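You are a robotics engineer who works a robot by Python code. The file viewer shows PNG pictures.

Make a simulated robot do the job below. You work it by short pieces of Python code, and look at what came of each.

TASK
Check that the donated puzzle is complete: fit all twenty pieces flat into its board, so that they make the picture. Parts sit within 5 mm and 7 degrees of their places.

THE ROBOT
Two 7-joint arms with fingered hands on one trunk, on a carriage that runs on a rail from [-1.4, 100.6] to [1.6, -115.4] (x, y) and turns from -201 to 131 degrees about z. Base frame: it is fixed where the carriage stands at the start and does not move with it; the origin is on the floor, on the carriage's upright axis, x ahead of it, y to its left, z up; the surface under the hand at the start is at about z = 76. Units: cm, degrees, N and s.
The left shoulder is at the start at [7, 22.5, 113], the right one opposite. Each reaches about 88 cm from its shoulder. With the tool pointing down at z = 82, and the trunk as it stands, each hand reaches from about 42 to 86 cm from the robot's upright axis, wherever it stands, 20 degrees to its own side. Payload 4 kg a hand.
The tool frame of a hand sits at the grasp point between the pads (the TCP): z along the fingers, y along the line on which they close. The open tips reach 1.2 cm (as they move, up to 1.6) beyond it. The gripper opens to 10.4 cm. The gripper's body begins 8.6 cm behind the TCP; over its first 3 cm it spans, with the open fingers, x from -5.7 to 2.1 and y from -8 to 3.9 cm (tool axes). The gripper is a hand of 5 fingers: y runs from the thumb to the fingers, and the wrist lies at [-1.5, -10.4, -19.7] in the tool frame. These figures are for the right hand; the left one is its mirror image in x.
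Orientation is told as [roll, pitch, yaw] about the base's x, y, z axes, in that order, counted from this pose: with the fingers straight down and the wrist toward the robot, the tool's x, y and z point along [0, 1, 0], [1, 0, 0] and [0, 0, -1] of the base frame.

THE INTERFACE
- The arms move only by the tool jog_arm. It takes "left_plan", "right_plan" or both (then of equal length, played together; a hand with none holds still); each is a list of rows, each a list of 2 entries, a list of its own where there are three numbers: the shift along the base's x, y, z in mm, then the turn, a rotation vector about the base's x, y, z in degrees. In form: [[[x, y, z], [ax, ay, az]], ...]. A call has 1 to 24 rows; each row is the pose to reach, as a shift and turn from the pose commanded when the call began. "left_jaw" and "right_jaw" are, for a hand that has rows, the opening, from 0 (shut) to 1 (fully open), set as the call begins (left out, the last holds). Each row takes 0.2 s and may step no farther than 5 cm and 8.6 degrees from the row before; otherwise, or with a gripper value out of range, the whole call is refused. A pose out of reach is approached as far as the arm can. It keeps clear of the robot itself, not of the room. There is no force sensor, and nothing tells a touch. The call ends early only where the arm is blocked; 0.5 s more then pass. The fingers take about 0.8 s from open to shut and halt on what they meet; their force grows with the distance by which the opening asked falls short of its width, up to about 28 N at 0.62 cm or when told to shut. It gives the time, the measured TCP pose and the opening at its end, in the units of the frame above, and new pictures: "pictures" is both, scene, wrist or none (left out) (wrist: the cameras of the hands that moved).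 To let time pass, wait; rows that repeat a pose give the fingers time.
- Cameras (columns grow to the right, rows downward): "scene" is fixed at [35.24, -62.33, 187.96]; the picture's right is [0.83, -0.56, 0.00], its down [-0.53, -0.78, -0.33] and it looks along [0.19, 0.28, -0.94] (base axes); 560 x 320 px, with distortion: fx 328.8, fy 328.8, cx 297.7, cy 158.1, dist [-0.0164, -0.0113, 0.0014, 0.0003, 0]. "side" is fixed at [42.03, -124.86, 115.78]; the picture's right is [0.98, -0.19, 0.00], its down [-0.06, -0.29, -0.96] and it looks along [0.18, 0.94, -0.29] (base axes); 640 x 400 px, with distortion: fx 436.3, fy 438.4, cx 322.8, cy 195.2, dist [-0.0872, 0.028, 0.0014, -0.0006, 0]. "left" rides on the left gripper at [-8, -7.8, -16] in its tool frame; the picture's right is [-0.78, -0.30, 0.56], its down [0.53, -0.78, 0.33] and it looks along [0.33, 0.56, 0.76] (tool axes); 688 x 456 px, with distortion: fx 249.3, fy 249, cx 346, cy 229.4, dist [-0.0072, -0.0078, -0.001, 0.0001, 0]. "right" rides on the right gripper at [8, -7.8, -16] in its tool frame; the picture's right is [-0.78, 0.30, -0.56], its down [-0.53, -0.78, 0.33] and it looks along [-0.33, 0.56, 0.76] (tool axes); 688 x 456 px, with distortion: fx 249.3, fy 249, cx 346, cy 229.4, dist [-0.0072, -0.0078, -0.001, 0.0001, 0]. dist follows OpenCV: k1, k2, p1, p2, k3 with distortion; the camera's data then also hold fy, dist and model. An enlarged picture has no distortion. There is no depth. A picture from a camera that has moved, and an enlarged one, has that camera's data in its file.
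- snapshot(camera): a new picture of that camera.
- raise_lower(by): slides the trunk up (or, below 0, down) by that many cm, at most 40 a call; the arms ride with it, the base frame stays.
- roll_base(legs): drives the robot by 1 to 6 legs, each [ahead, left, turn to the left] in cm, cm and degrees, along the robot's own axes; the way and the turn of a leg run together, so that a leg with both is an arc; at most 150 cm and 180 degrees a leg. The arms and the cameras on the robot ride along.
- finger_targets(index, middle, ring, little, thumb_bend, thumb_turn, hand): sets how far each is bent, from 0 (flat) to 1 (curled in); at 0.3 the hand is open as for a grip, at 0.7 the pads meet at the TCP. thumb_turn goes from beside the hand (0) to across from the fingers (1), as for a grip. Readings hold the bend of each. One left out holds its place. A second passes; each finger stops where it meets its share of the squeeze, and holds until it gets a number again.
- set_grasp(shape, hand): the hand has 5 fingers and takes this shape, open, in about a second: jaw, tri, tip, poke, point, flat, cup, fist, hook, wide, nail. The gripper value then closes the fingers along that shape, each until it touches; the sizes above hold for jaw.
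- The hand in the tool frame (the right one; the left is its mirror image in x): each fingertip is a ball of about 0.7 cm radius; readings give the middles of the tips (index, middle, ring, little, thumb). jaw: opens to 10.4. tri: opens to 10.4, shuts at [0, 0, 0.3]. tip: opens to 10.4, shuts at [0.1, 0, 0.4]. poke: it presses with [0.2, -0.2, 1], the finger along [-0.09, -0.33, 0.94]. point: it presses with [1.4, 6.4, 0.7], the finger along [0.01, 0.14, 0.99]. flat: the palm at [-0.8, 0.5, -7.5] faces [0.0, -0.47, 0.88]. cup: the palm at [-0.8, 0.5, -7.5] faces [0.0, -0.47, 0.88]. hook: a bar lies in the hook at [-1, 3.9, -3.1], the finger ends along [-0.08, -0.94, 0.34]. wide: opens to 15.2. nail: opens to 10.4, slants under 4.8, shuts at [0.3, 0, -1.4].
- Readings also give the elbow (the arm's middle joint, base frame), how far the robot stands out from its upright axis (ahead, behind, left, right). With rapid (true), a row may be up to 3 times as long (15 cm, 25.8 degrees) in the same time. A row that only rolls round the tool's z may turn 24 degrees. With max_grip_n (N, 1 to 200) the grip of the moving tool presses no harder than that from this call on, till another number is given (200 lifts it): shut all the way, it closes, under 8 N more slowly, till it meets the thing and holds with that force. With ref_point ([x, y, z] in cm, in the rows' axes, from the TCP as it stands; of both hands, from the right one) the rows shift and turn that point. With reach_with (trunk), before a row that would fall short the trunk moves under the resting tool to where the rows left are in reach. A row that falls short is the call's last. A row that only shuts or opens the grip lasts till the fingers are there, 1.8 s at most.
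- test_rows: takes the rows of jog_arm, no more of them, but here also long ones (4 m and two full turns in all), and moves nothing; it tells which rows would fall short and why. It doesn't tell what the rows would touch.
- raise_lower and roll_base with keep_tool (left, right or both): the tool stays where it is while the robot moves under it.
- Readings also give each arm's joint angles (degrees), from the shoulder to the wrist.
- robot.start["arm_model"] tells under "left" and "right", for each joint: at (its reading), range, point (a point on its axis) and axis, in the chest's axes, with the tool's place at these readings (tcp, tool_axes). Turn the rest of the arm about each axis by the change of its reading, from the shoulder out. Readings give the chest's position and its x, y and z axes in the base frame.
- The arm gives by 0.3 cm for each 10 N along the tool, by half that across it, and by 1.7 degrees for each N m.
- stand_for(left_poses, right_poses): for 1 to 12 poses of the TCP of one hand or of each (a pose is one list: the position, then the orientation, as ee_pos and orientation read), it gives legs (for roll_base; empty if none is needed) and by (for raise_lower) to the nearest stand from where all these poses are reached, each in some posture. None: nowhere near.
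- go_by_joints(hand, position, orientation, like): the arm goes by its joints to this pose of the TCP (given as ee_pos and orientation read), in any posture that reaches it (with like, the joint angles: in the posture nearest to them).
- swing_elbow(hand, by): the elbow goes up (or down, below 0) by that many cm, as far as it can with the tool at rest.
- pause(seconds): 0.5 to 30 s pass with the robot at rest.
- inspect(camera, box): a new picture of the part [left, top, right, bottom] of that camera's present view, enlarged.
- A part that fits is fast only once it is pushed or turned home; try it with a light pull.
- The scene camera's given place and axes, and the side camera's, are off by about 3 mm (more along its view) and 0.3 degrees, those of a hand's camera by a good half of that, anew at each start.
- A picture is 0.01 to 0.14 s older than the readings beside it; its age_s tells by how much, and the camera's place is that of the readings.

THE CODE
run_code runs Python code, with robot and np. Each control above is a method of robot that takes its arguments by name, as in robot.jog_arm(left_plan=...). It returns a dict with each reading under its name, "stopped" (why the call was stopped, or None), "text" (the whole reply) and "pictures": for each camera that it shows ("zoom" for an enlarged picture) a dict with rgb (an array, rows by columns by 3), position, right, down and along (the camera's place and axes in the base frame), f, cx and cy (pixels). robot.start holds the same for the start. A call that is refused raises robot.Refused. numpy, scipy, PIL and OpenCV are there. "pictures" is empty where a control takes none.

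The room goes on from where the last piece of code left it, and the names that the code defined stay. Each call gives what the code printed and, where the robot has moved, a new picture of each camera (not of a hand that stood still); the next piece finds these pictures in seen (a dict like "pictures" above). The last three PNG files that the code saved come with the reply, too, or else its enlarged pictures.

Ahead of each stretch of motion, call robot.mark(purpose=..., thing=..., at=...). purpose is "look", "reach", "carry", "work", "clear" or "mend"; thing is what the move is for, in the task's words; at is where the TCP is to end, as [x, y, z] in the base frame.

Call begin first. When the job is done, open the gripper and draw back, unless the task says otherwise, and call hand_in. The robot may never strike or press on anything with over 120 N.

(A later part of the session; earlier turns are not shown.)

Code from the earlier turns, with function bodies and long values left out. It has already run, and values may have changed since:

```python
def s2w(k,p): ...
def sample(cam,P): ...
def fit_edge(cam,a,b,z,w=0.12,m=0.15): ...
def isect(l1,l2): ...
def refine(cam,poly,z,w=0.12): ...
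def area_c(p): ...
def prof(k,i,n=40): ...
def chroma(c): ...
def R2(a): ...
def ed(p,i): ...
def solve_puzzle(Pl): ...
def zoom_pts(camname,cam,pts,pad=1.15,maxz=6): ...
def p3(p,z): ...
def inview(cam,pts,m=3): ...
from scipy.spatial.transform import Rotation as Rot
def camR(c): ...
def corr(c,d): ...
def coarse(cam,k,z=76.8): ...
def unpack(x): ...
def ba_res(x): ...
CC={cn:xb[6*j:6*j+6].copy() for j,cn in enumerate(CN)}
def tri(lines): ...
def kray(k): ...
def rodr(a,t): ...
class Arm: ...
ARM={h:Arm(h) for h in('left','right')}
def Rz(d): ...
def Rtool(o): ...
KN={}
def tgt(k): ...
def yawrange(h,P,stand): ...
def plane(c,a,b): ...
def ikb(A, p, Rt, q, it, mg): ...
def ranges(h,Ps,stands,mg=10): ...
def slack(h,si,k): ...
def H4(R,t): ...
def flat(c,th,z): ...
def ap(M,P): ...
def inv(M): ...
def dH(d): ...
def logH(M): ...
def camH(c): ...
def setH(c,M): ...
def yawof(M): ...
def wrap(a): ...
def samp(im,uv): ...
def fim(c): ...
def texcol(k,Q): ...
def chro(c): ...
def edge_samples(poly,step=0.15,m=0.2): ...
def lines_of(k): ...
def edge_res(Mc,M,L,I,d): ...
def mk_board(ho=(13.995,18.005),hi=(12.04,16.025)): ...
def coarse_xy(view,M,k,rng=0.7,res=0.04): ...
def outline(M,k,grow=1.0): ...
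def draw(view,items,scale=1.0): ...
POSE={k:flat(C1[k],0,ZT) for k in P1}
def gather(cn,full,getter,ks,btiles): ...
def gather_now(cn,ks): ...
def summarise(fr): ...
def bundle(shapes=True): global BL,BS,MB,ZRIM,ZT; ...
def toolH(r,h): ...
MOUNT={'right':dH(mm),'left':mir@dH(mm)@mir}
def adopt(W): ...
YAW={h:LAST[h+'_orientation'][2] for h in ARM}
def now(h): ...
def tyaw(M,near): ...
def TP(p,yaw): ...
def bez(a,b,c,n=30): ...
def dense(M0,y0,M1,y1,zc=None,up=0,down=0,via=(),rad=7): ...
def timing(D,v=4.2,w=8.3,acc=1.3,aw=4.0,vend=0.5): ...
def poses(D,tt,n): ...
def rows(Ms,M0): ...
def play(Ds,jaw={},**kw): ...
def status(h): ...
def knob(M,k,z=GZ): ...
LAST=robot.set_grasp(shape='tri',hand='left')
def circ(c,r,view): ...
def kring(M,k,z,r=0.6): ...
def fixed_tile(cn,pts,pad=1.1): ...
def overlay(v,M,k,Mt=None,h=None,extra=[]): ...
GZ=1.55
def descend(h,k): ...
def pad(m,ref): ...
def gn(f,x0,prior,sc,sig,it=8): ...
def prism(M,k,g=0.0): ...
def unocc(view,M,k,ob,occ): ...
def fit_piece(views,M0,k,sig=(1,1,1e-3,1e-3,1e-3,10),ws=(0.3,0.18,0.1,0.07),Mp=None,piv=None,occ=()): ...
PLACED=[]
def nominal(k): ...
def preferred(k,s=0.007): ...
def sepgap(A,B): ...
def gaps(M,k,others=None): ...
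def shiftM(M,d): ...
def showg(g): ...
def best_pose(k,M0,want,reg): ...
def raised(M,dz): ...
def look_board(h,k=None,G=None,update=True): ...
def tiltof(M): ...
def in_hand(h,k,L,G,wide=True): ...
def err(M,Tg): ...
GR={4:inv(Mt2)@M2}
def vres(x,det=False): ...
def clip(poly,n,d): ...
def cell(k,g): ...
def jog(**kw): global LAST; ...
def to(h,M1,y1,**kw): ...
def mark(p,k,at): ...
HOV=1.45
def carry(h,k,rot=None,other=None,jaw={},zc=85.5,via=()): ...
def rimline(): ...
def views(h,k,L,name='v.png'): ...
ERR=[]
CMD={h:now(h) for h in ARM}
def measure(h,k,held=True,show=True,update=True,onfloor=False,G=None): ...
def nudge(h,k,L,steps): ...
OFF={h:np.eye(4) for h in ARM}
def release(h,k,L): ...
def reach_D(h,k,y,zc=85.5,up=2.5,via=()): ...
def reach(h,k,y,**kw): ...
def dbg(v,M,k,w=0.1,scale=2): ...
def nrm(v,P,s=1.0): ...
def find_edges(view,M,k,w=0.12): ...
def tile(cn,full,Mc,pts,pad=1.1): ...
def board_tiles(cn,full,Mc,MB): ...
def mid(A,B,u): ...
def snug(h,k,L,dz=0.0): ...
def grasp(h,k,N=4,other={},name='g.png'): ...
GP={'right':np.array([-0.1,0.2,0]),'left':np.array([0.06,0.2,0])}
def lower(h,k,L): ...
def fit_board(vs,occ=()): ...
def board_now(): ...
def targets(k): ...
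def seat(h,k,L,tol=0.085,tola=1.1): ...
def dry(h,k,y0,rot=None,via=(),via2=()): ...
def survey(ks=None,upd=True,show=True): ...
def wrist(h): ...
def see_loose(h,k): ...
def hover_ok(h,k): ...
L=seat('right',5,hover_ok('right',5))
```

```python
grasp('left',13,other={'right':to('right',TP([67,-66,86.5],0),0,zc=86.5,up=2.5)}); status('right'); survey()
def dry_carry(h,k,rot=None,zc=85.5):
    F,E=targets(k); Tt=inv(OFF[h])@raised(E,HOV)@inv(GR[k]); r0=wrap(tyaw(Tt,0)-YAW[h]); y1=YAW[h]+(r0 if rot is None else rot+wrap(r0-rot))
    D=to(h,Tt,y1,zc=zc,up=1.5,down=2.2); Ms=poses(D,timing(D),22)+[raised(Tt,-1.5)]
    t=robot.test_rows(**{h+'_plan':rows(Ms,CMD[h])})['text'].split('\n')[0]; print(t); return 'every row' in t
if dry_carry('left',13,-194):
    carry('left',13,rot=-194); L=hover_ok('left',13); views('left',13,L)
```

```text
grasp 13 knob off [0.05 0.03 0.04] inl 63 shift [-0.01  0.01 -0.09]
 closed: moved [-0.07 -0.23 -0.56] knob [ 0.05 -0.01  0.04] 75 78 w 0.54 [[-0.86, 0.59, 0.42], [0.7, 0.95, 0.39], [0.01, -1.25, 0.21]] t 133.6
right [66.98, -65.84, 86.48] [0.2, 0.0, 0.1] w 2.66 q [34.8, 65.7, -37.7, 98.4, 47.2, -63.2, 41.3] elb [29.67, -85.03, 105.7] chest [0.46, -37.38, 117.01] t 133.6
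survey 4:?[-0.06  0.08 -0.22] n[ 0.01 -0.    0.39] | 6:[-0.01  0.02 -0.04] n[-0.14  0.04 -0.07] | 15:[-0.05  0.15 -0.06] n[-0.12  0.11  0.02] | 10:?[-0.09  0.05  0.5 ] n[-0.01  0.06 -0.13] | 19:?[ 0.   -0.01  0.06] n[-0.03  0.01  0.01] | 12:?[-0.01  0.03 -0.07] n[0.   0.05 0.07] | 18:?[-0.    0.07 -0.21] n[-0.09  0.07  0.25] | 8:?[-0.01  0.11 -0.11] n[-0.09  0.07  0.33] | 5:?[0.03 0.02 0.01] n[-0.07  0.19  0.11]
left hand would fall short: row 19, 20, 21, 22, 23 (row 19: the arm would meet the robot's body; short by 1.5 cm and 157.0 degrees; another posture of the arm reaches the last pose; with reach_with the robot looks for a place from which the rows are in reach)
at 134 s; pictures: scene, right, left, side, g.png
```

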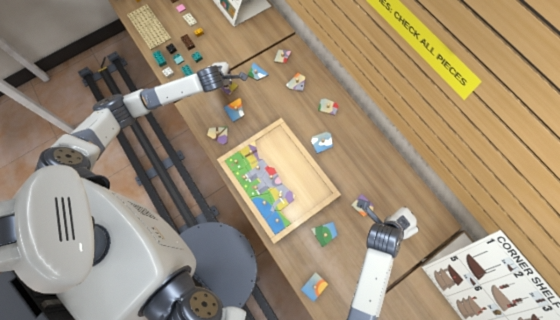

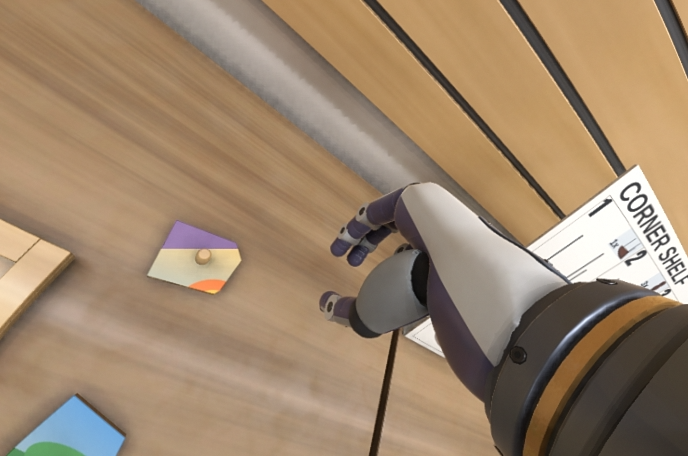

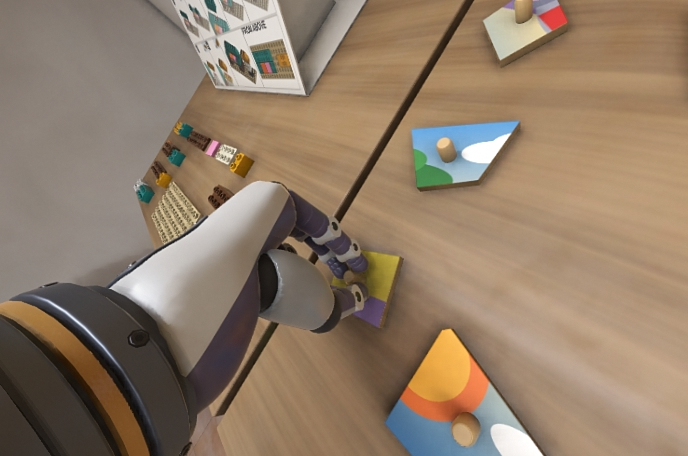

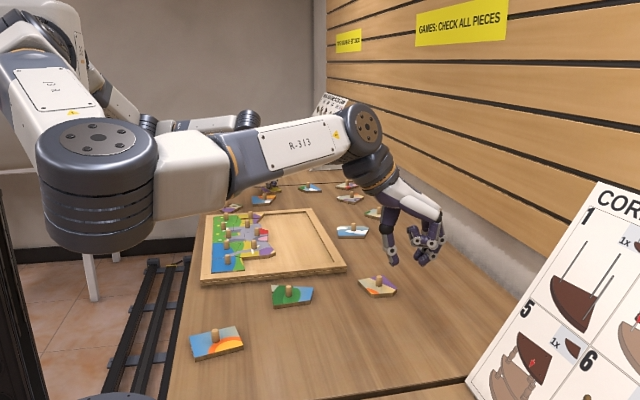

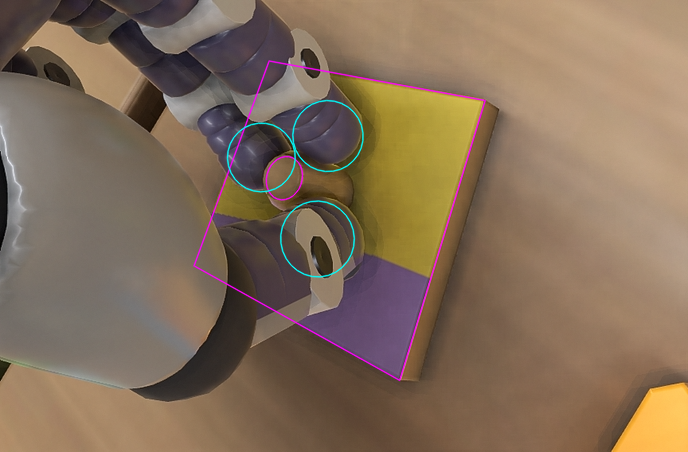

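```python
def rows(Ms,M0):
    out=[]; prev=np.zeros(3)
    for M in Ms:
        v=np.degrees(Rot.from_matrix(M[:3,:3]@M0[:3,:3].T).as_rotvec()); a=np.linalg.norm(v)
        if a>1e-6:
            alt=v*(a-360)/a
            if np.linalg.norm(alt-prev)<np.linalg.norm(v-prev): v=alt
        prev=v; out.append([((M[:3,3]-M0[:3,3])*10).round(3).tolist(),v.round(3).tolist()])
    return out
def play(Ds,jaw={},**kw):
    tts={h:timing(D) for h,D in Ds.items()}; n=max(1,int(np.ceil(max(t[-1] for t in tts.values()))))
    Ms={h:poses(Ds[h],tts[h],n) for h in Ds}; base={h:Ds[h]['M0'] for h in Ds}
    Y={h:np.interp(np.linspace(0,tts[h][-1],n+1),tts[h],Ds[h]['yaw']) for h in Ds}
    a=max(0,n-24)
    while max(abs(Y[h][n]-Y[h][a]) for h in Ds)>176: a+=1
    cuts=[0,a,n] if a else [0,n]; assert a<=24
    for a,b in zip(cuts[:-1],cuts[1:]):
        args={h+'_plan':rows(Ms[h][a:b],base[h]) for h in Ds}
        if a==0: args.update({h+'_jaw':j for h,j in jaw.items()}); args.update(kw)
        for h in Ds: YAW[h]=Y[h][b]; base[h]=Ms[h][b-1]
        r=jog(**args)
        for h in Ds:
            e=logH(inv(Ms[h][b-1])@now(h))
            if np.linalg.norm(e[:3])>0.7 or np.linalg.norm(e[3:])>2.5: print(r['text']); raise RuntimeError('off target %s'%e.round(2))
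    return n
if dry_carry('left',13,-194):
    carry('left',13,rot=-194); L=hover_ok('left',13); views('left',13,L)
```

```text
every row is in reach
carry 13 rows 28 err [ 0.05 -0.07 -0.14  0.1  -0.03  0.02]
left [44.16, -44.92, 80.75] [-0.1, 0.1, -133.1] w 0.43 q [65.4, -7.5, -83.9, 62.8, 100.7, -80.0, -81.6] elb [32.94, -12.9, 103.18] chest [0.55, -37.42, 116.8] t 140.1
 cam off [ 0.23 -0.04  0.03] rim 161/163 held 71/77 19/38 111/114 |  19:119/122 5:174/180 10:175/176[-0.06  0.03  0.12] 17:23/23 20:64/66
 in hand [ 0.01  0.09 -0.   -1.71  0.86  3.33] sd tilt [0.21 0.24 0.21]
 from entry [ 0.16 -0.19  1.4   1.62 -1.17  3.24] from final [ 0.31 -0.16  1.4   1.62 -1.17  3.25] gaps {'right': -0.13, 19: 0.2, 5: 0.25}
 entry gaps {'right': 0.19, 19: 0.22, 5: 0.19}
at 140 s; pictures: scene, left, side, v.png
```

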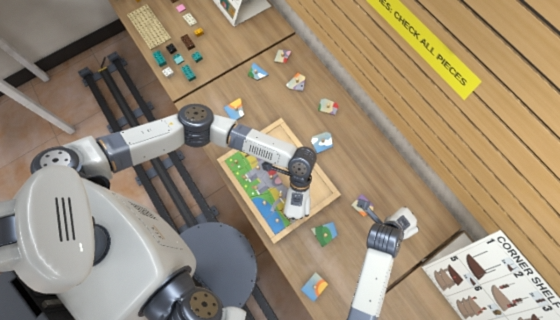

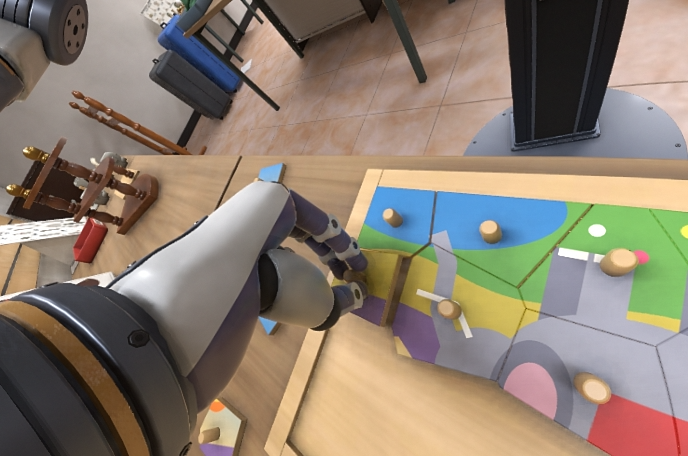

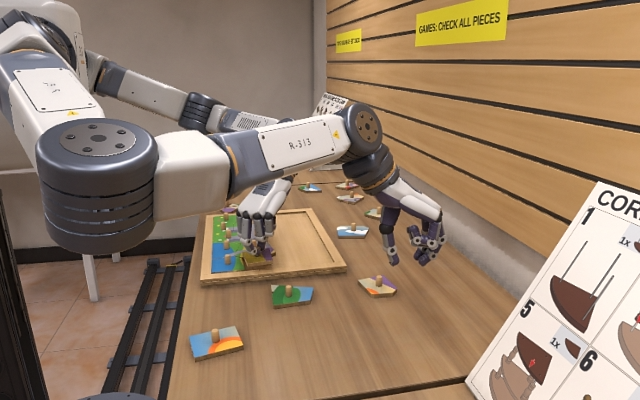

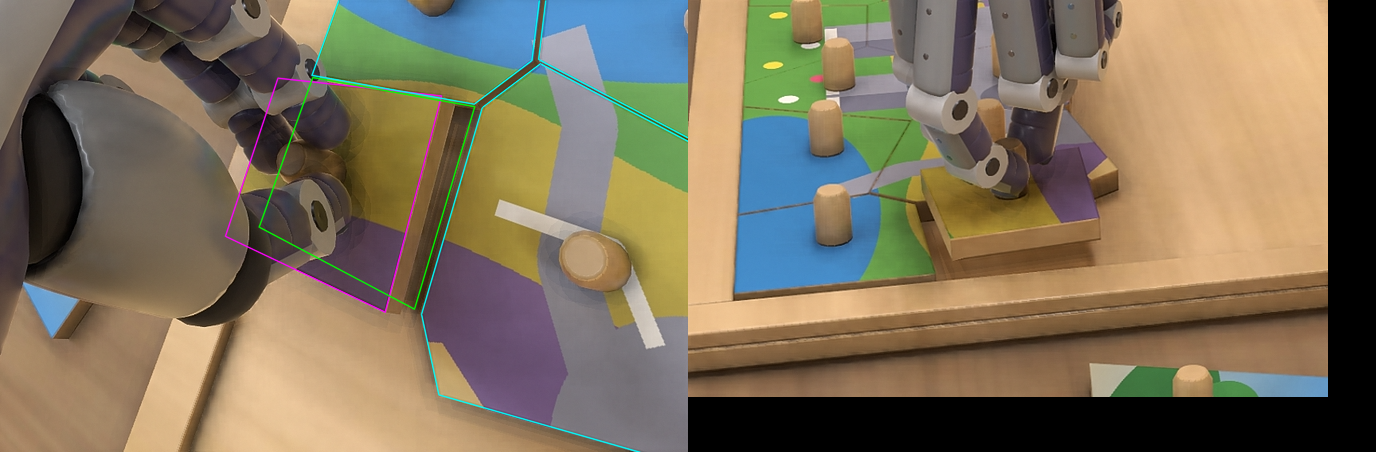

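```python
L=seat('left',13,L)
for y in(-130,-110,-90,-70): print(16,y,dry('left',16,y))
```

```text
lowered; err [ 0.1   0.02 -0.   -0.03  0.02  0.08]
 cam off [ 0.08 -0.09  0.12] rim 155/156 held 73/78 19/28 100/105 |  19:112/132 5:174/178 10:177/177 17:25/25 20:45/48
 in hand [ 0.01 -0.01 -0.06 -0.64  1.23 -0.27] sd tilt [0.61 0.35 0.23]
 from entry [-0.25  0.08  0.06  0.19 -1.32  0.  ] from final [-0.1   0.11  0.06  0.19 -1.32  0.01] gaps {'right': 0.28, 19: -0.02, 5: 0.1}
 snugged
 cam off [ 0.18 -0.02  0.08] rim 156/157 held 73/75 17/28 101/111 |  19:127/133[-0.04  0.01  0.02] 5:174/179 10:176/176 17:24/24 20:49/50
 in hand [ 0.    0.01  0.01 -0.19 -0.99 -0.06] sd tilt [0.22 0.28 0.22]
 from entry [-0.16 -0.04 -0.01  0.65 -0.32 -0.09] from final [-0.01 -0.02 -0.01  0.65 -0.32 -0.08] gaps {'right': 0.15, 19: 0.05, 5: 0.22}
 cam off [ 0.19 -0.02  0.08] rim 151/151 held 68/74 20/26 91/99 |  19:124/128[-0.04  0.01  0.05] 5:175/179 10:175/176 17:21/21 20:46/50
 in hand [-0.   -0.02 -0.06  0.33  0.47 -2.21] sd tilt [0.18 0.32 0.22]
 from entry [-0.14 -0.03 -0.05  0.19 -0.72 -2.3 ] from final [ 0.01 -0.   -0.05  0.19 -0.72 -2.29] gaps {'right': 0.07, 19: -0.03, 5: 0.11}
16 -130 ok
16 -110 ok
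16 -90 ok
16 -70 ok
at 144 s; pictures: scene, left, side, v.png
```

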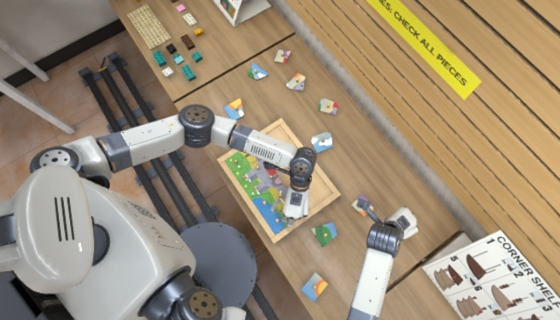

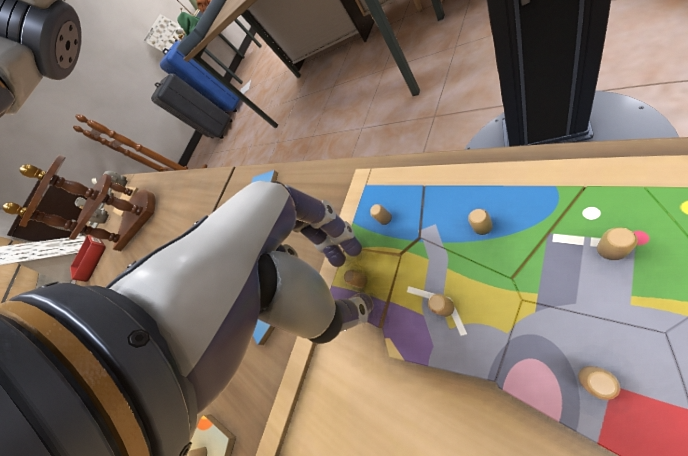

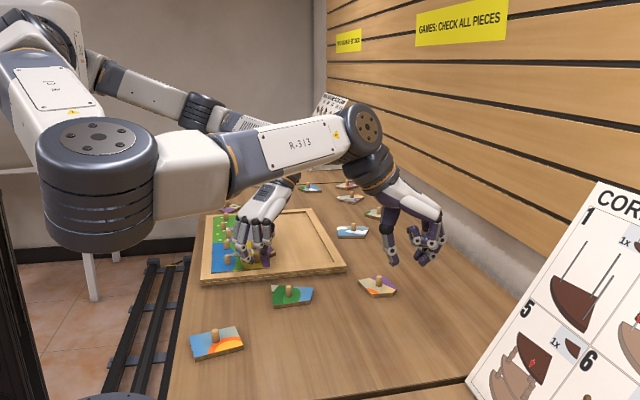

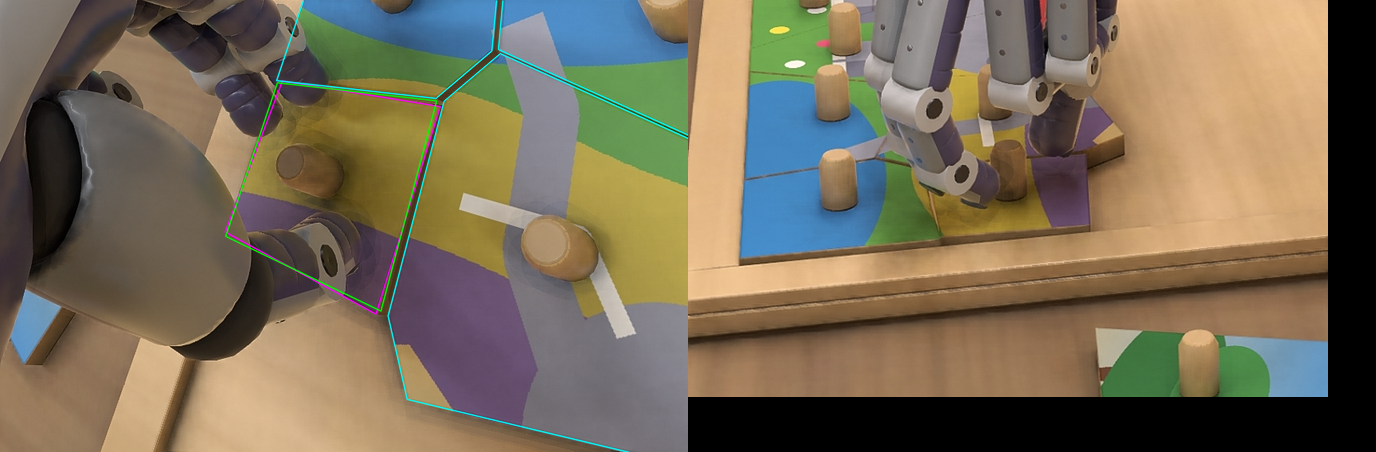

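```python
EXTRA={9:np.array([0,-0.09])}
preferred0=preferred
def preferred(k,s=0.007):
    M=preferred0(k,s); return shiftM(M,[*EXTRA.get(k,(0,0)),0])
mark('reach',9,knob(POSE[9],9,GZ))
play({'left':reach_D('left',16,-90),'right':reach_D('right',9,0,up=0,zc=84)}); status('left'); status('right'); survey()
grasp('right',9)
if dry_carry('right',9,170):
    carry('right',9,rot=170,zc=85); L=hover_ok('right',9); views('right',9,L)
```

```text
left [37.79, -5.09, 81.05] [0.2, 0.1, -90.1] w 2.83 q [59.4, 60.9, -78.6, 101.5, 108.8, -64.0, -75.3] elb [10.68, 17.89, 107.92] chest [0.61, -37.51, 116.91] t 147.0
right [65.68, -56.68, 81.1] [0.2, 0.0, 0.1] w 2.66 q [34.1, 53.2, -42.6, 100.0, 32.5, -67.8, 51.2] elb [31.89, -80.2, 99.95] chest [0.61, -37.51, 116.91] t 147.0
survey 4:?[-0.06  0.08 -0.22] n[ 0.01 -0.    0.39] | 6:[-0.    0.01 -0.02] n[-0.14  0.04 -0.08] | 15:[-0.03  0.07 -0.03] n[-0.13  0.15  0.  ] | 10:?[-0.03  0.02  0.37] n[-0.07  0.08 -0.01] | 19:?[-0.05 -0.01 -0.09] n[-0.03  0.01  0.01] | 12:?[-0.01  0.03 -0.08] n[0.   0.05 0.07] | 18:?[-0.    0.07 -0.2 ] n[-0.09  0.07  0.25] | 8:?[-0.01  0.11 -0.13] n[-0.09  0.07  0.33] | 5:?[ 0.03  0.02 -0.04] n[-0.07  0.19  0.11] | 13:[ 0.02  0.01 -0.03] n[-0.05  0.07 -2.3 ]
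grasp 9 knob off [-0.03 -0.02  0.02] inl 73 shift [-0.08  0.04 -0.06]
 closed: moved [-0.11 -0.21  3.01] knob [-0.38  0.05  0.03] 73 74 w 0.01 [[0.85, 0.1, 0.36], [-0.94, 0.88, 0.44], [0.07, -1.22, 0.3]] t 149.7
every row is in reach
carry 9 rows 25 err [-0.06  0.05 -0.08 -0.01 -0.15 -0.08]
right [49.5, -44.34, 80.9] [0.1, 0.2, 166.8] w 0.01 q [55.6, 37.0, -64.9, 84.5, 97.8, -102.8, -107.7] elb [40.11, -70.21, 101.66] chest [0.62, -37.52, 116.92] t 155.6
 cam off [ 0.07 -0.22  0.03] rim 311/311 held 65/73 55/61 74/91 |  13:70/72 5:23/24 19:149/155 17:145/166 10:78/78
 in hand [ 0.05  0.01  0.03  0.84  0.25 -0.23] sd tilt [0.35 0.41 0.26]
 from entry [-0.02 -0.11  1.62 -0.88 -0.23 -0.16] from final [ 0.26  0.05  1.62 -0.88 -0.23 -0.42] gaps {'right': 0.1, 5: 0.35, 13: 0.2}
 entry gaps {'right': 0.22, 5: 0.28, 13: 0.21}
at 156 s; pictures: scene, right, left, side, g.png, v.png
```

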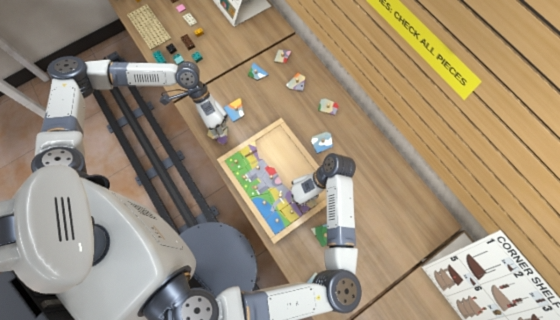

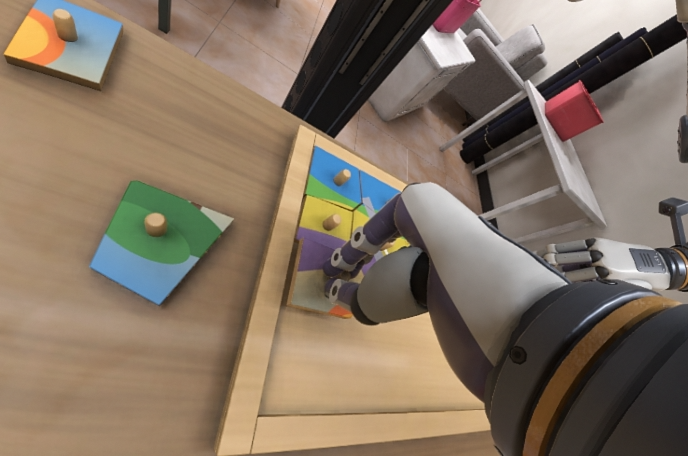

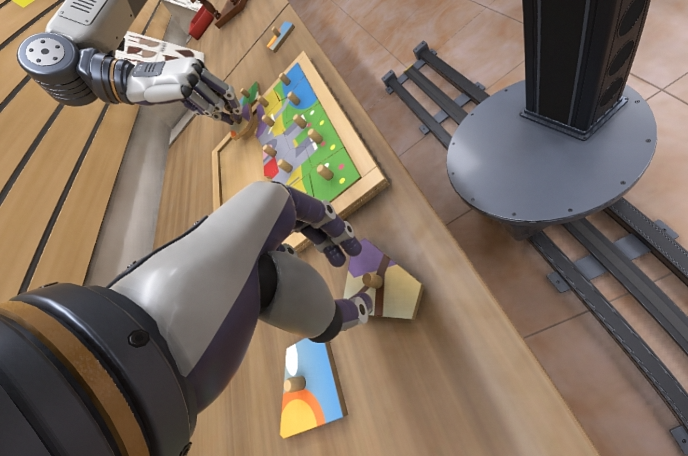

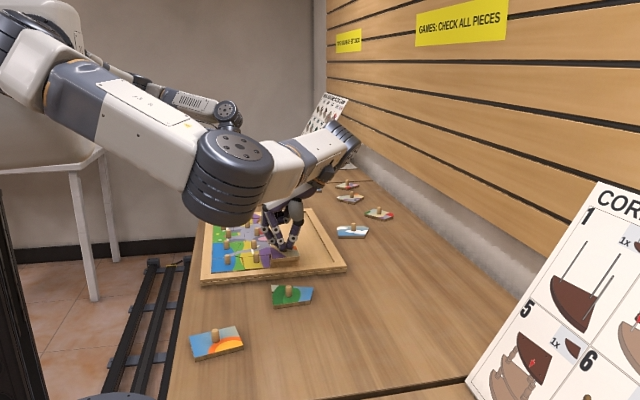

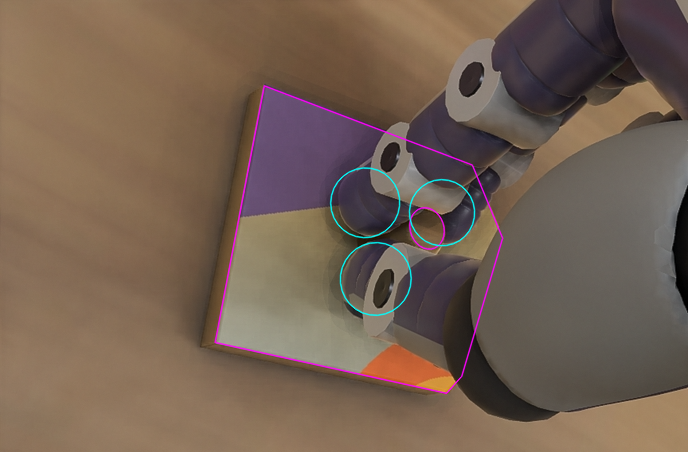

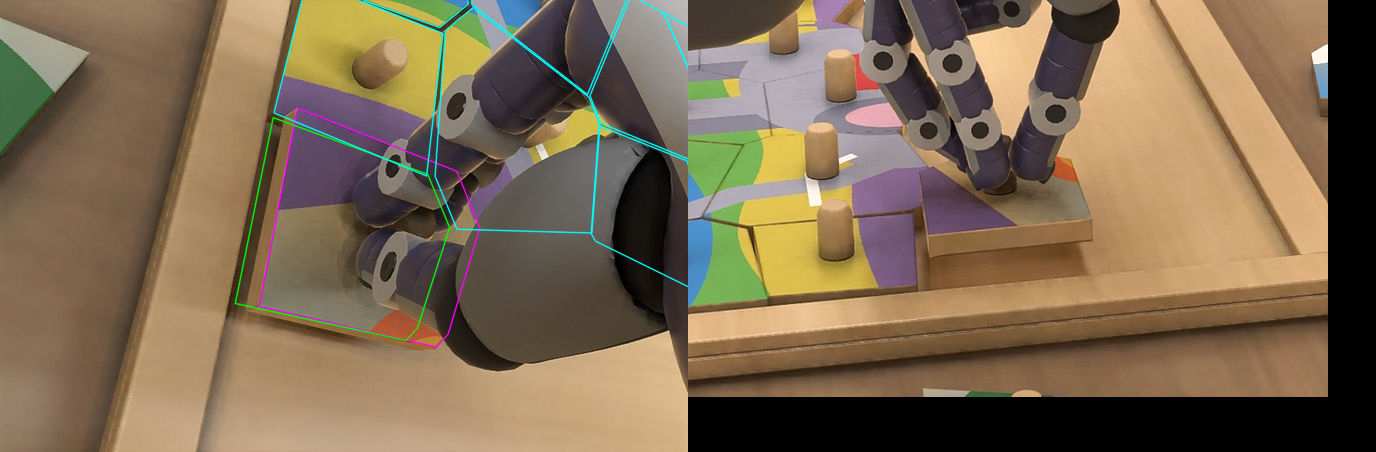

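```python
GP={'right':np.array([0.0,0.17,0]),'left':np.array([0.02,0.17,0])}
L=seat('right',9,L)
for y in(20,40,60,80): print(17,y,dry('right',17,y))
for y in(-20,0,20): print(7,y,dry('right',7,y))
for y in(-80,-60,-40,-20): print(20,y,dry('right',20,y,168,via=[[50,-64,85.5]]))
```

```text
lowered; err [ 0.17  0.05  0.09  0.06 -0.28 -0.4 ]
 cam off [ 0.03 -0.21  0.01] rim 283/283 held 73/74 66/74 88/101 |  13:85/87 5:17/17 19:150/155 17:139/166 10:73/73
 in hand [-0.02  0.02 -0.    0.27 -0.21 -0.36] sd tilt [0.28 0.37 0.24]
 from entry [-0.21 -0.2  -0.03 -0.07  0.21 -0.52] from final [ 0.06 -0.04 -0.03 -0.07  0.21 -0.77] gaps {'right': -0.0, 5: 0.31, 13: 0.02}
 cam off [ 0.03 -0.21 -0.06] rim 281/281 held 69/70 60/68 75/82 |  13:78/79 19:143/148 17:141/166 10:68/68
 in hand [-0.07 -0.17  0.07 -0.11 -0.24  0.73] sd tilt [0.2  0.35 0.26]
 from entry [-0.1  -0.05 -0.04  0.07  0.44  0.2 ] from final [ 0.17  0.11 -0.04  0.07  0.44 -0.06] gaps {'right': 0.18, 5: 0.26, 13: 0.1}
17 20 ok
17 40 ok
17 60 ok
17 80 ok
7 -20 ok
7 0 ok
7 20 ok
20 -80  row 9, 10, 11, 14, 15, 16, 17, 18 (row 9: joint 4 at its end (1 is at the shoulder); short by 3.5 cm and 24.0 degrees; another posture of the arm rea
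20 -60  row 9, 10, 11, 12, 13, 14, 15, 16, 17 (row 9: joint 4 at its end (1 is at the shoulder); short by 2.9 cm and 19.0 degrees; another posture of the arm
20 -40  row 9, 10, 11, 12, 13, 14, 15, 16 (row 9: joint 4 at its end (1 is at the shoulder); short by 1.9 cm and 10.0 degrees; another posture of the arm rea
20 -20  row 9, 10, 11, 13, 14, 15 (row 9: joint 4 at its end (1 is at the shoulder); short by 0.4 cm and 2.0 degrees; another posture of the arm reaches the
at 159 s; pictures: scene, right, side, v.png
```

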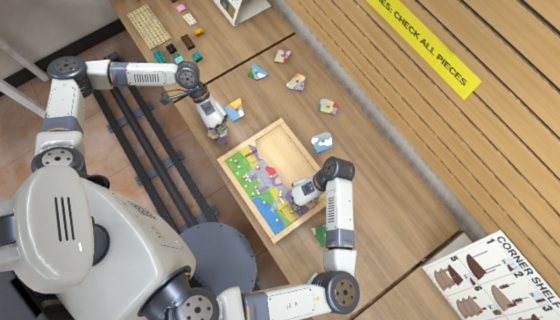

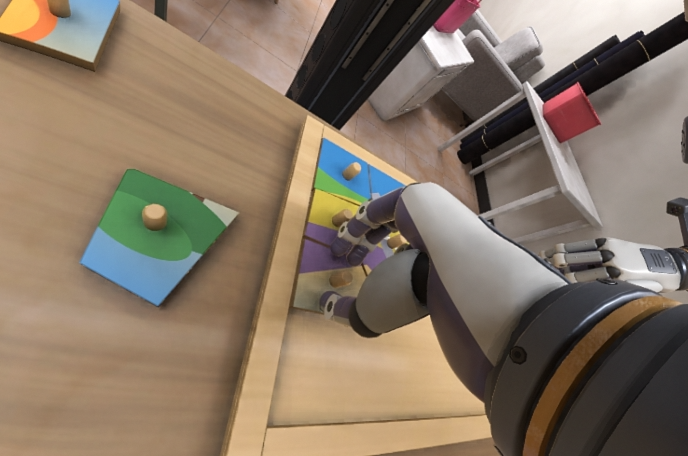

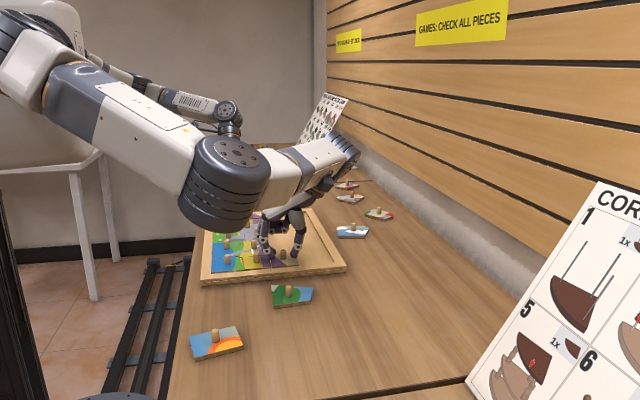

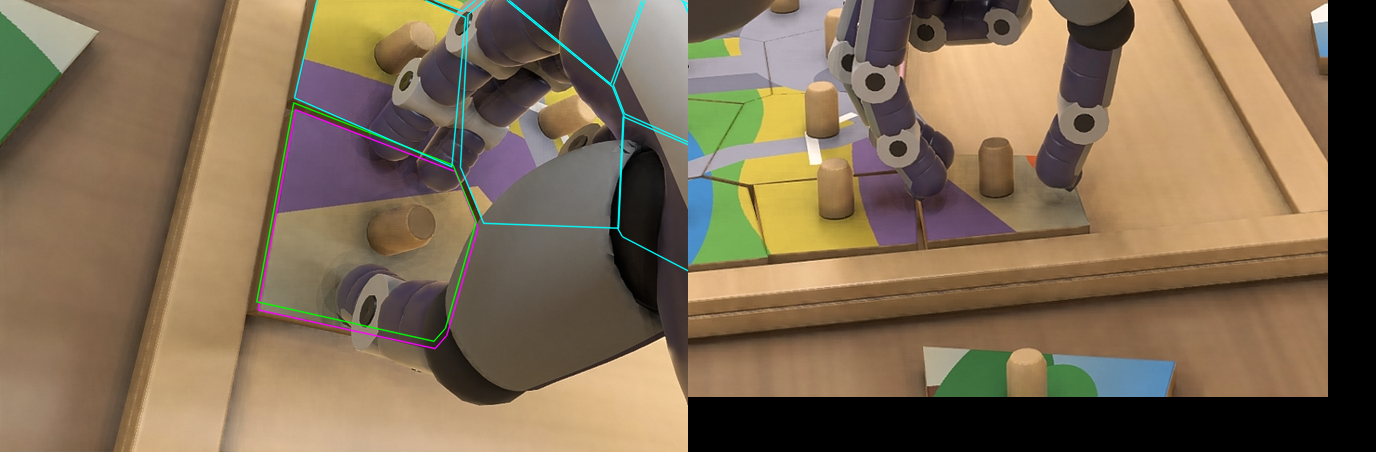

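```python
def regrip(h,k,L,N=4):
    mark('mend',k,now(h)[:3,3]); Tw=L['Tw']; G=Tw.copy(); G[:3,3]=knob(POSE[k],k,GZ)-Tw[:3,:3]@GP[h]; print('hand shift',(G[:3,3]-Tw[:3,3]).round(2))
    jog(**{h+'_plan':rows([G],Tw)}); jog(**{h+'_plan':[[[0,0,0],[0,0,0]]],h+'_jaw':0},max_grip_n=N)
    PLACED.remove(k); GR[k]=inv(G)@POSE[k]; print([LAST[h+'_fingertips'][i] for i in(0,1,4)]); return measure(h,k)
L=regrip('right',9,L)
L['F']=shiftM(L['F'],[-0.05,0,0]); L=snug('right',9,L,0.02); views('right',9,L)
```

```text
hand shift [0.27 0.47 0.11]
[[0.88, 0.87, 0.48], [-0.81, 0.8, 0.41], [-0.03, -1.01, 0.26]]
 cam off [ 0.01 -0.16  0.03] rim 293/293 held 75/76 69/82 95/99 |  13:93/95 5:24/25 19:149/155 17:141/166 10:80/80
 in hand [ 0.04  0.01 -0.02 -0.06  0.31 -0.52] sd tilt [0.31 0.34 0.24]
 from entry [-0.19 -0.02 -0.    0.03 -0.33  0.15] from final [ 0.09  0.14 -0.    0.03 -0.33 -0.1 ] gaps {'right': 0.21, 5: 0.19, 13: 0.02}
 snugged
 cam off [ 0.1  -0.15 -0.02] rim 289/289 held 75/76 68/83 89/99 |  13:90/94 5:22/23 19:150/155 17:144/166 10:79/79
 in hand [ 0.    0.   -0.   -0.29  0.42 -0.77] sd tilt [0.34 0.38 0.24]
 from entry [-0.22 -0.09  0.    0.24 -0.78 -0.62] from final [ 0.05  0.07  0.    0.24 -0.78 -0.87] gaps {'right': 0.1, 5: 0.21, 13: 0.01}
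at 161 s; pictures: scene, right, side, v.png
```

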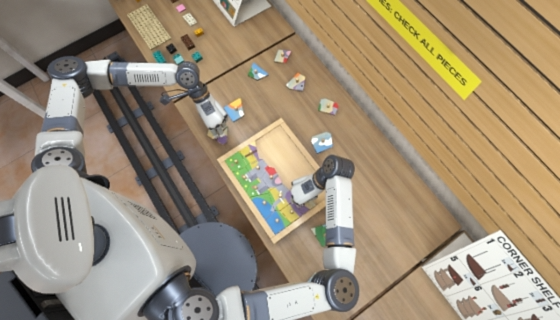

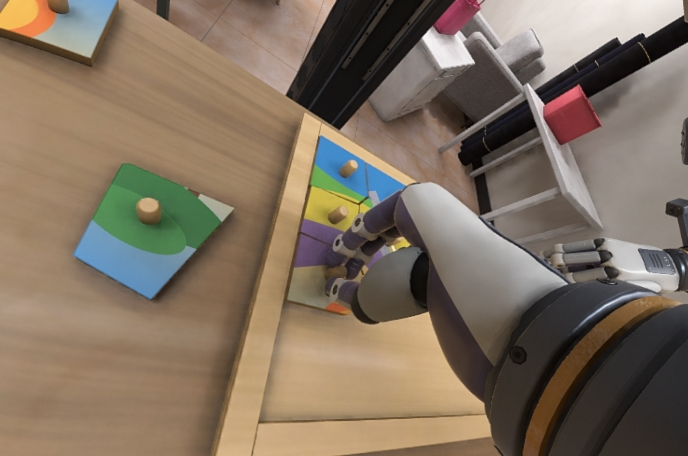

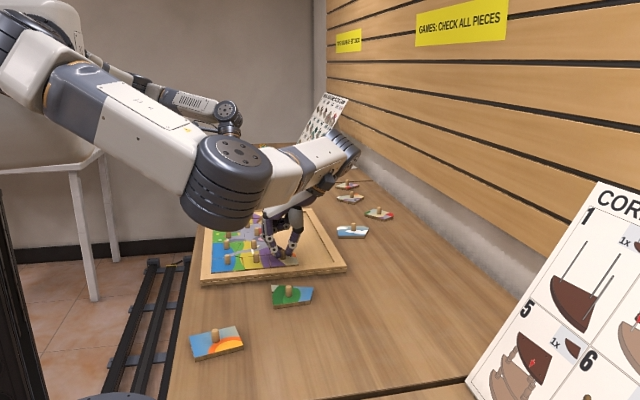

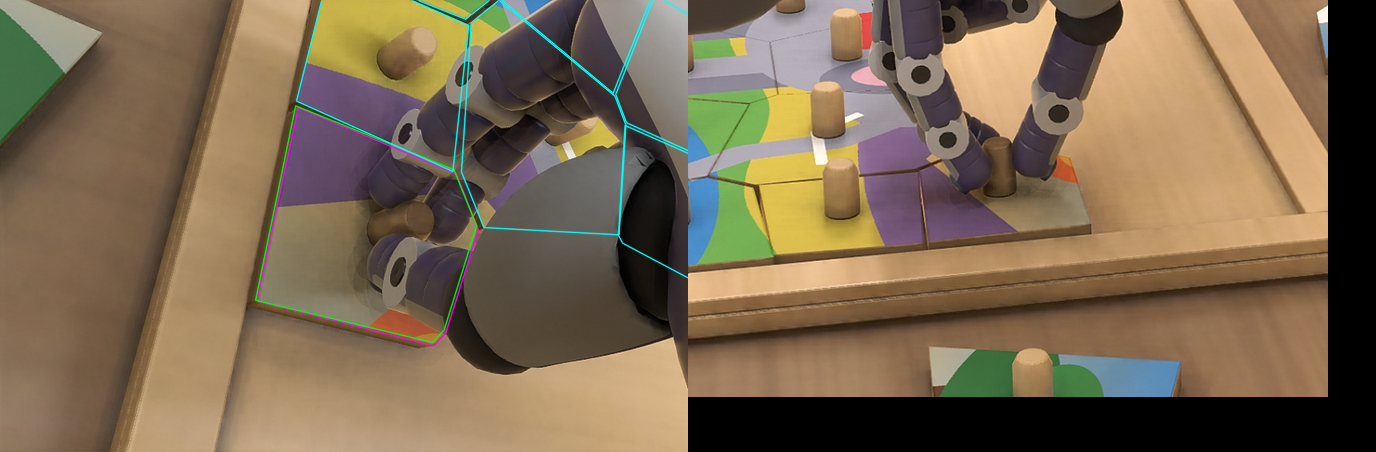

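```python
L['F']=shiftM(L['F'],[-0.1,0.02,0]); L=snug('right',9,L,0.01); views('right',9,L); print(ERR[-1][1].round(2),[LAST['right_fingertips'][i] for i in(0,1,4)]); survey([19,13,5]); board_now()
```

```text
snugged
 cam off [ 0.12 -0.13 -0.01] rim 278/278 held 75/76 67/78 87/97 |  13:89/91[-0.07 -0.    2.08] 5:18/19 19:126/156 17:142/166 10:74/74
 in hand [-0.04 -0.02  0.02 -0.27  0.73  1.78] sd tilt [0.34 0.35 0.24]
 from entry [-0.2  -0.1   0.02  0.45 -1.52  1.55] from final [-0.07  0.04  0.02  0.45 -1.52  1.55] gaps {'right': 0.05, 5: 0.15, 13: -0.03}
[-0.05  0.05 -0.03  0.18 -0.11 -0.11] [[0.9, 0.91, 0.42], [-0.81, 0.8, 0.41], [-0.02, -1.09, 0.32]]
survey 19:?[-0.12 -0.01  0.03] n[-0.03  0.01  0.01] | 13:?[ 0.    0.01 -0.1 ] n[-0.12  0.07 -0.23] | 5:?[ 0.03 -0.02 -0.43] n[-0.07  0.19  0.11]
board shift [ 0.01  -0.002 -0.038] 680
at 162 s; pictures: scene, side, v.png
```

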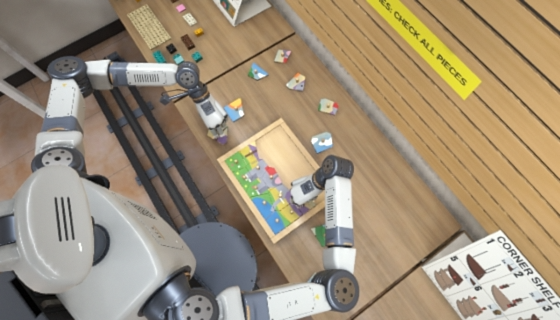

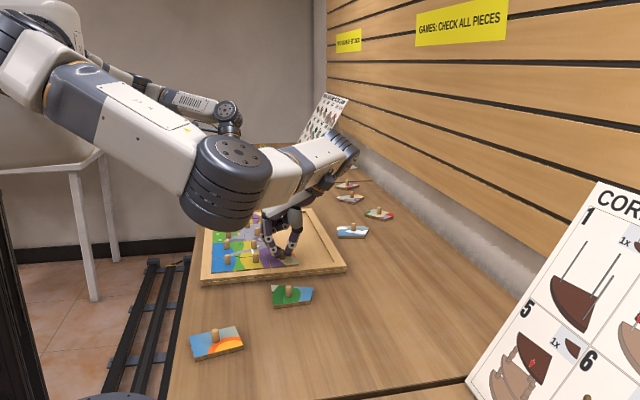

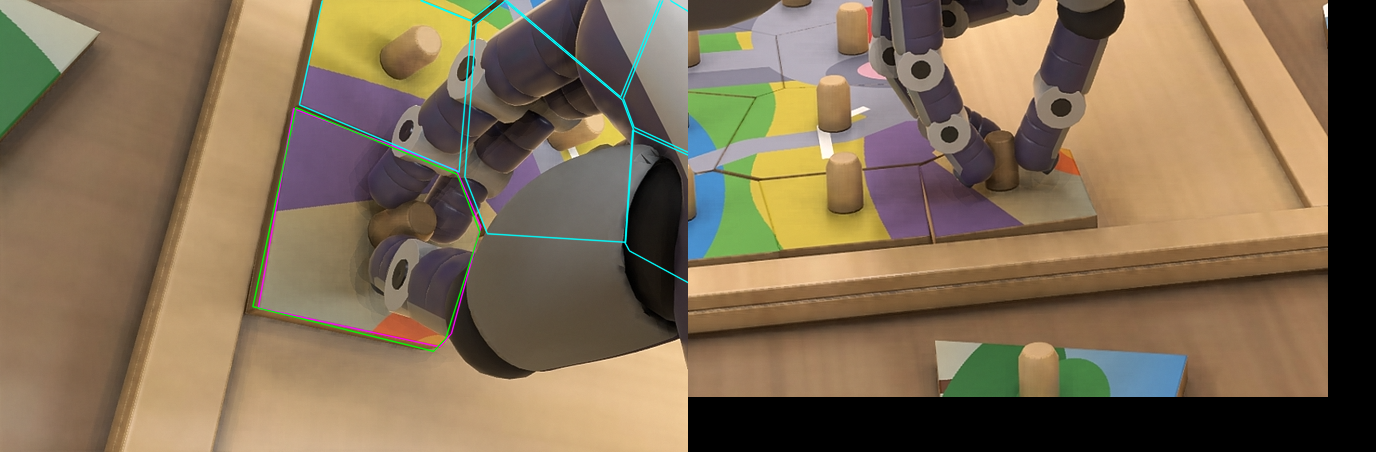

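```python
L=release('right',9,L); views('right',9,L)
rest=[3,1,2,17,11,7,14,20]
stands=[(y,hd,z) for y in(-26,-31,-37.5) for hd in(-18,-12,-6) for z in(113,117)]
Ps=[knob(POSE[k],k,GZ) for k in rest]+[knob(nominal(k),k,GZ+2) for k in rest]
R2_={h:ranges(h,Ps,stands,mg=8) for h in ARM}
def sl(h,si,i):
    a=R2_[h][si,i]; b=R2_[h][si,i+len(rest)]; r=wrap(yawof(nominal(rest[i])))
    if np.isnan(a).any() or np.isnan(b).any(): return '   --    '
    o=[(min(a[1],b[1]-rr)-max(a[0],b[0]-rr),max(a[0],b[0]-rr),min(a[1],b[1]-rr)) for rr in([r] if abs(r)<150 else [r,r-360*np.sign(r)])]; o=max(o)
    return '%4d:%4d'%(o[1],o[2])
print([(k,h) for k,h in zip(rest,'LLLRLRLR')],'7L')
for si,st in enumerate(stands): print(st,'|'.join(sl({'L':'left','R':'right'}[h],si,i) for i,h in enumerate('LLLRLRLR')),'|',sl('left',si,5))
```

```text
cam off [ 0.11 -0.13 -0.01] rim 275/275 held 79/87 75/83 83/94 |  13:82/84 19:121/155 17:142/166 10:68/68
 in hand [-0.04  0.04 -0.05  0.29 -1.34 -0.97] sd tilt [0.2  0.35 0.21]
 from entry [-0.21 -0.14 -0.04  0.34 -0.11  0.66] from final [-0.08 -0.01 -0.04  0.34 -0.11  0.66] gaps {'right': 0.04, 5: 0.2, 13: -0.01}
[(3, 'L'), (1, 'L'), (2, 'L'), (17, 'R'), (11, 'L'), (7, 'R'), (14, 'L'), (20, 'R')] 7L
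(-26, -18, 113)  -78:  72| -48: 102| -88:  92| -17:  72|-148:  84|   2:  20|-218:-169|  74: 182 | -128: -29
(-26, -18, 117)  -68:  62| -48:  92| -78: 102| -17:  72|-148:  24|  12:  10| -19:  92|-108: -45 | -118: -59
(-26, -12, 113)  -62:  58| -42:  88| -72:  98| -41:  98|-132:  90| -32:  36|-212: -93|  70: 188 | -112: -93
(-26, -12, 117)  -62:  48| -42:  78| -72:  88| -41:  88|-122:  60| -22:  36|   6:  88|-112: -19 | -102: -63
(-26, -6, 113)  -46:  44| -36:  74| -61:  84| -46: 114|-116:  74| -46:  62|-216:-117|  86: 194 |  -96:  -7
(-26, -6, 117)  -46:  34| -26:  74| -56:  74| -65: 114|-106:  56| -46:  62|-216:-117|-116:   6 |  -86: -77
(-31, -18, 113)  -78:  82| -38:  92| -78: 112|  12:  42|-118:  84|   --    | -39:  92|  94: 202 | -128: -29
(-31, -18, 117)  -68:  72| -38:  92| -68: 102|  12:  42|-108:  34|   --    | -39: 102|  94: 192 | -128: -89
(-31, -12, 113)  -62:  68| -32:  88| -72:  98| -21:  78|-112:  90| -12:  26| -13:  48|  70: 198 | -112: -23
(-31, -12, 117)  -62:  58| -22:  78| -62:  88| -11:  68|-102:  40|  -2:  26| -13:  98|-102: -19 | -112: -53
(-31, -6, 113)  -56:  54| -26:  74| -56:  84| -35:  94| -96:  96| -36:  52|-206: -87|  86: 204 | -106: -87
(-31, -6, 117)  -46:  44| -16:  64| -56:  84| -35:  94| -86:  66| -26:  42|-206:-157| -96:   6 |  -96: -57
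(-37.5, -18, 113)  -68:  82| -18:  82| -68: 112|   --    | -88:  44|   --    | -49: 112| 124: 212 | -138: -29
(-37.5, -18, 117)  -68:  82| -18:  82| -58: 102|   --    | -78:  44|   --    | -49: 122| 124: 212 | -128: -79
(-37.5, -12, 113)  -62:  78| -12:  78| -62:  98|   --    | -82: 100|   --    | -43:  58| 100: 218 | -122: -23
(-37.5, -12, 117)  -52:  68| -12:  68| -52:  88|   --    | -72:  40|   --    | -43: 118| 150: 218 | -112: -83
(-37.5, -6, 113)  -46:  64|  -6:  64| -46:  84|  -5:  74| -76: 106|  -6:  32|  -7:  64|  86: 224 | -106: -17
(-37.5, -6, 117)  -46:  54|   --    | -46:  84|  -5:  64| -66:  46|   4:  22| -17:  64| -86:  -3 |  -96: -47
at 164 s; pictures: scene, right, side, v.png
```

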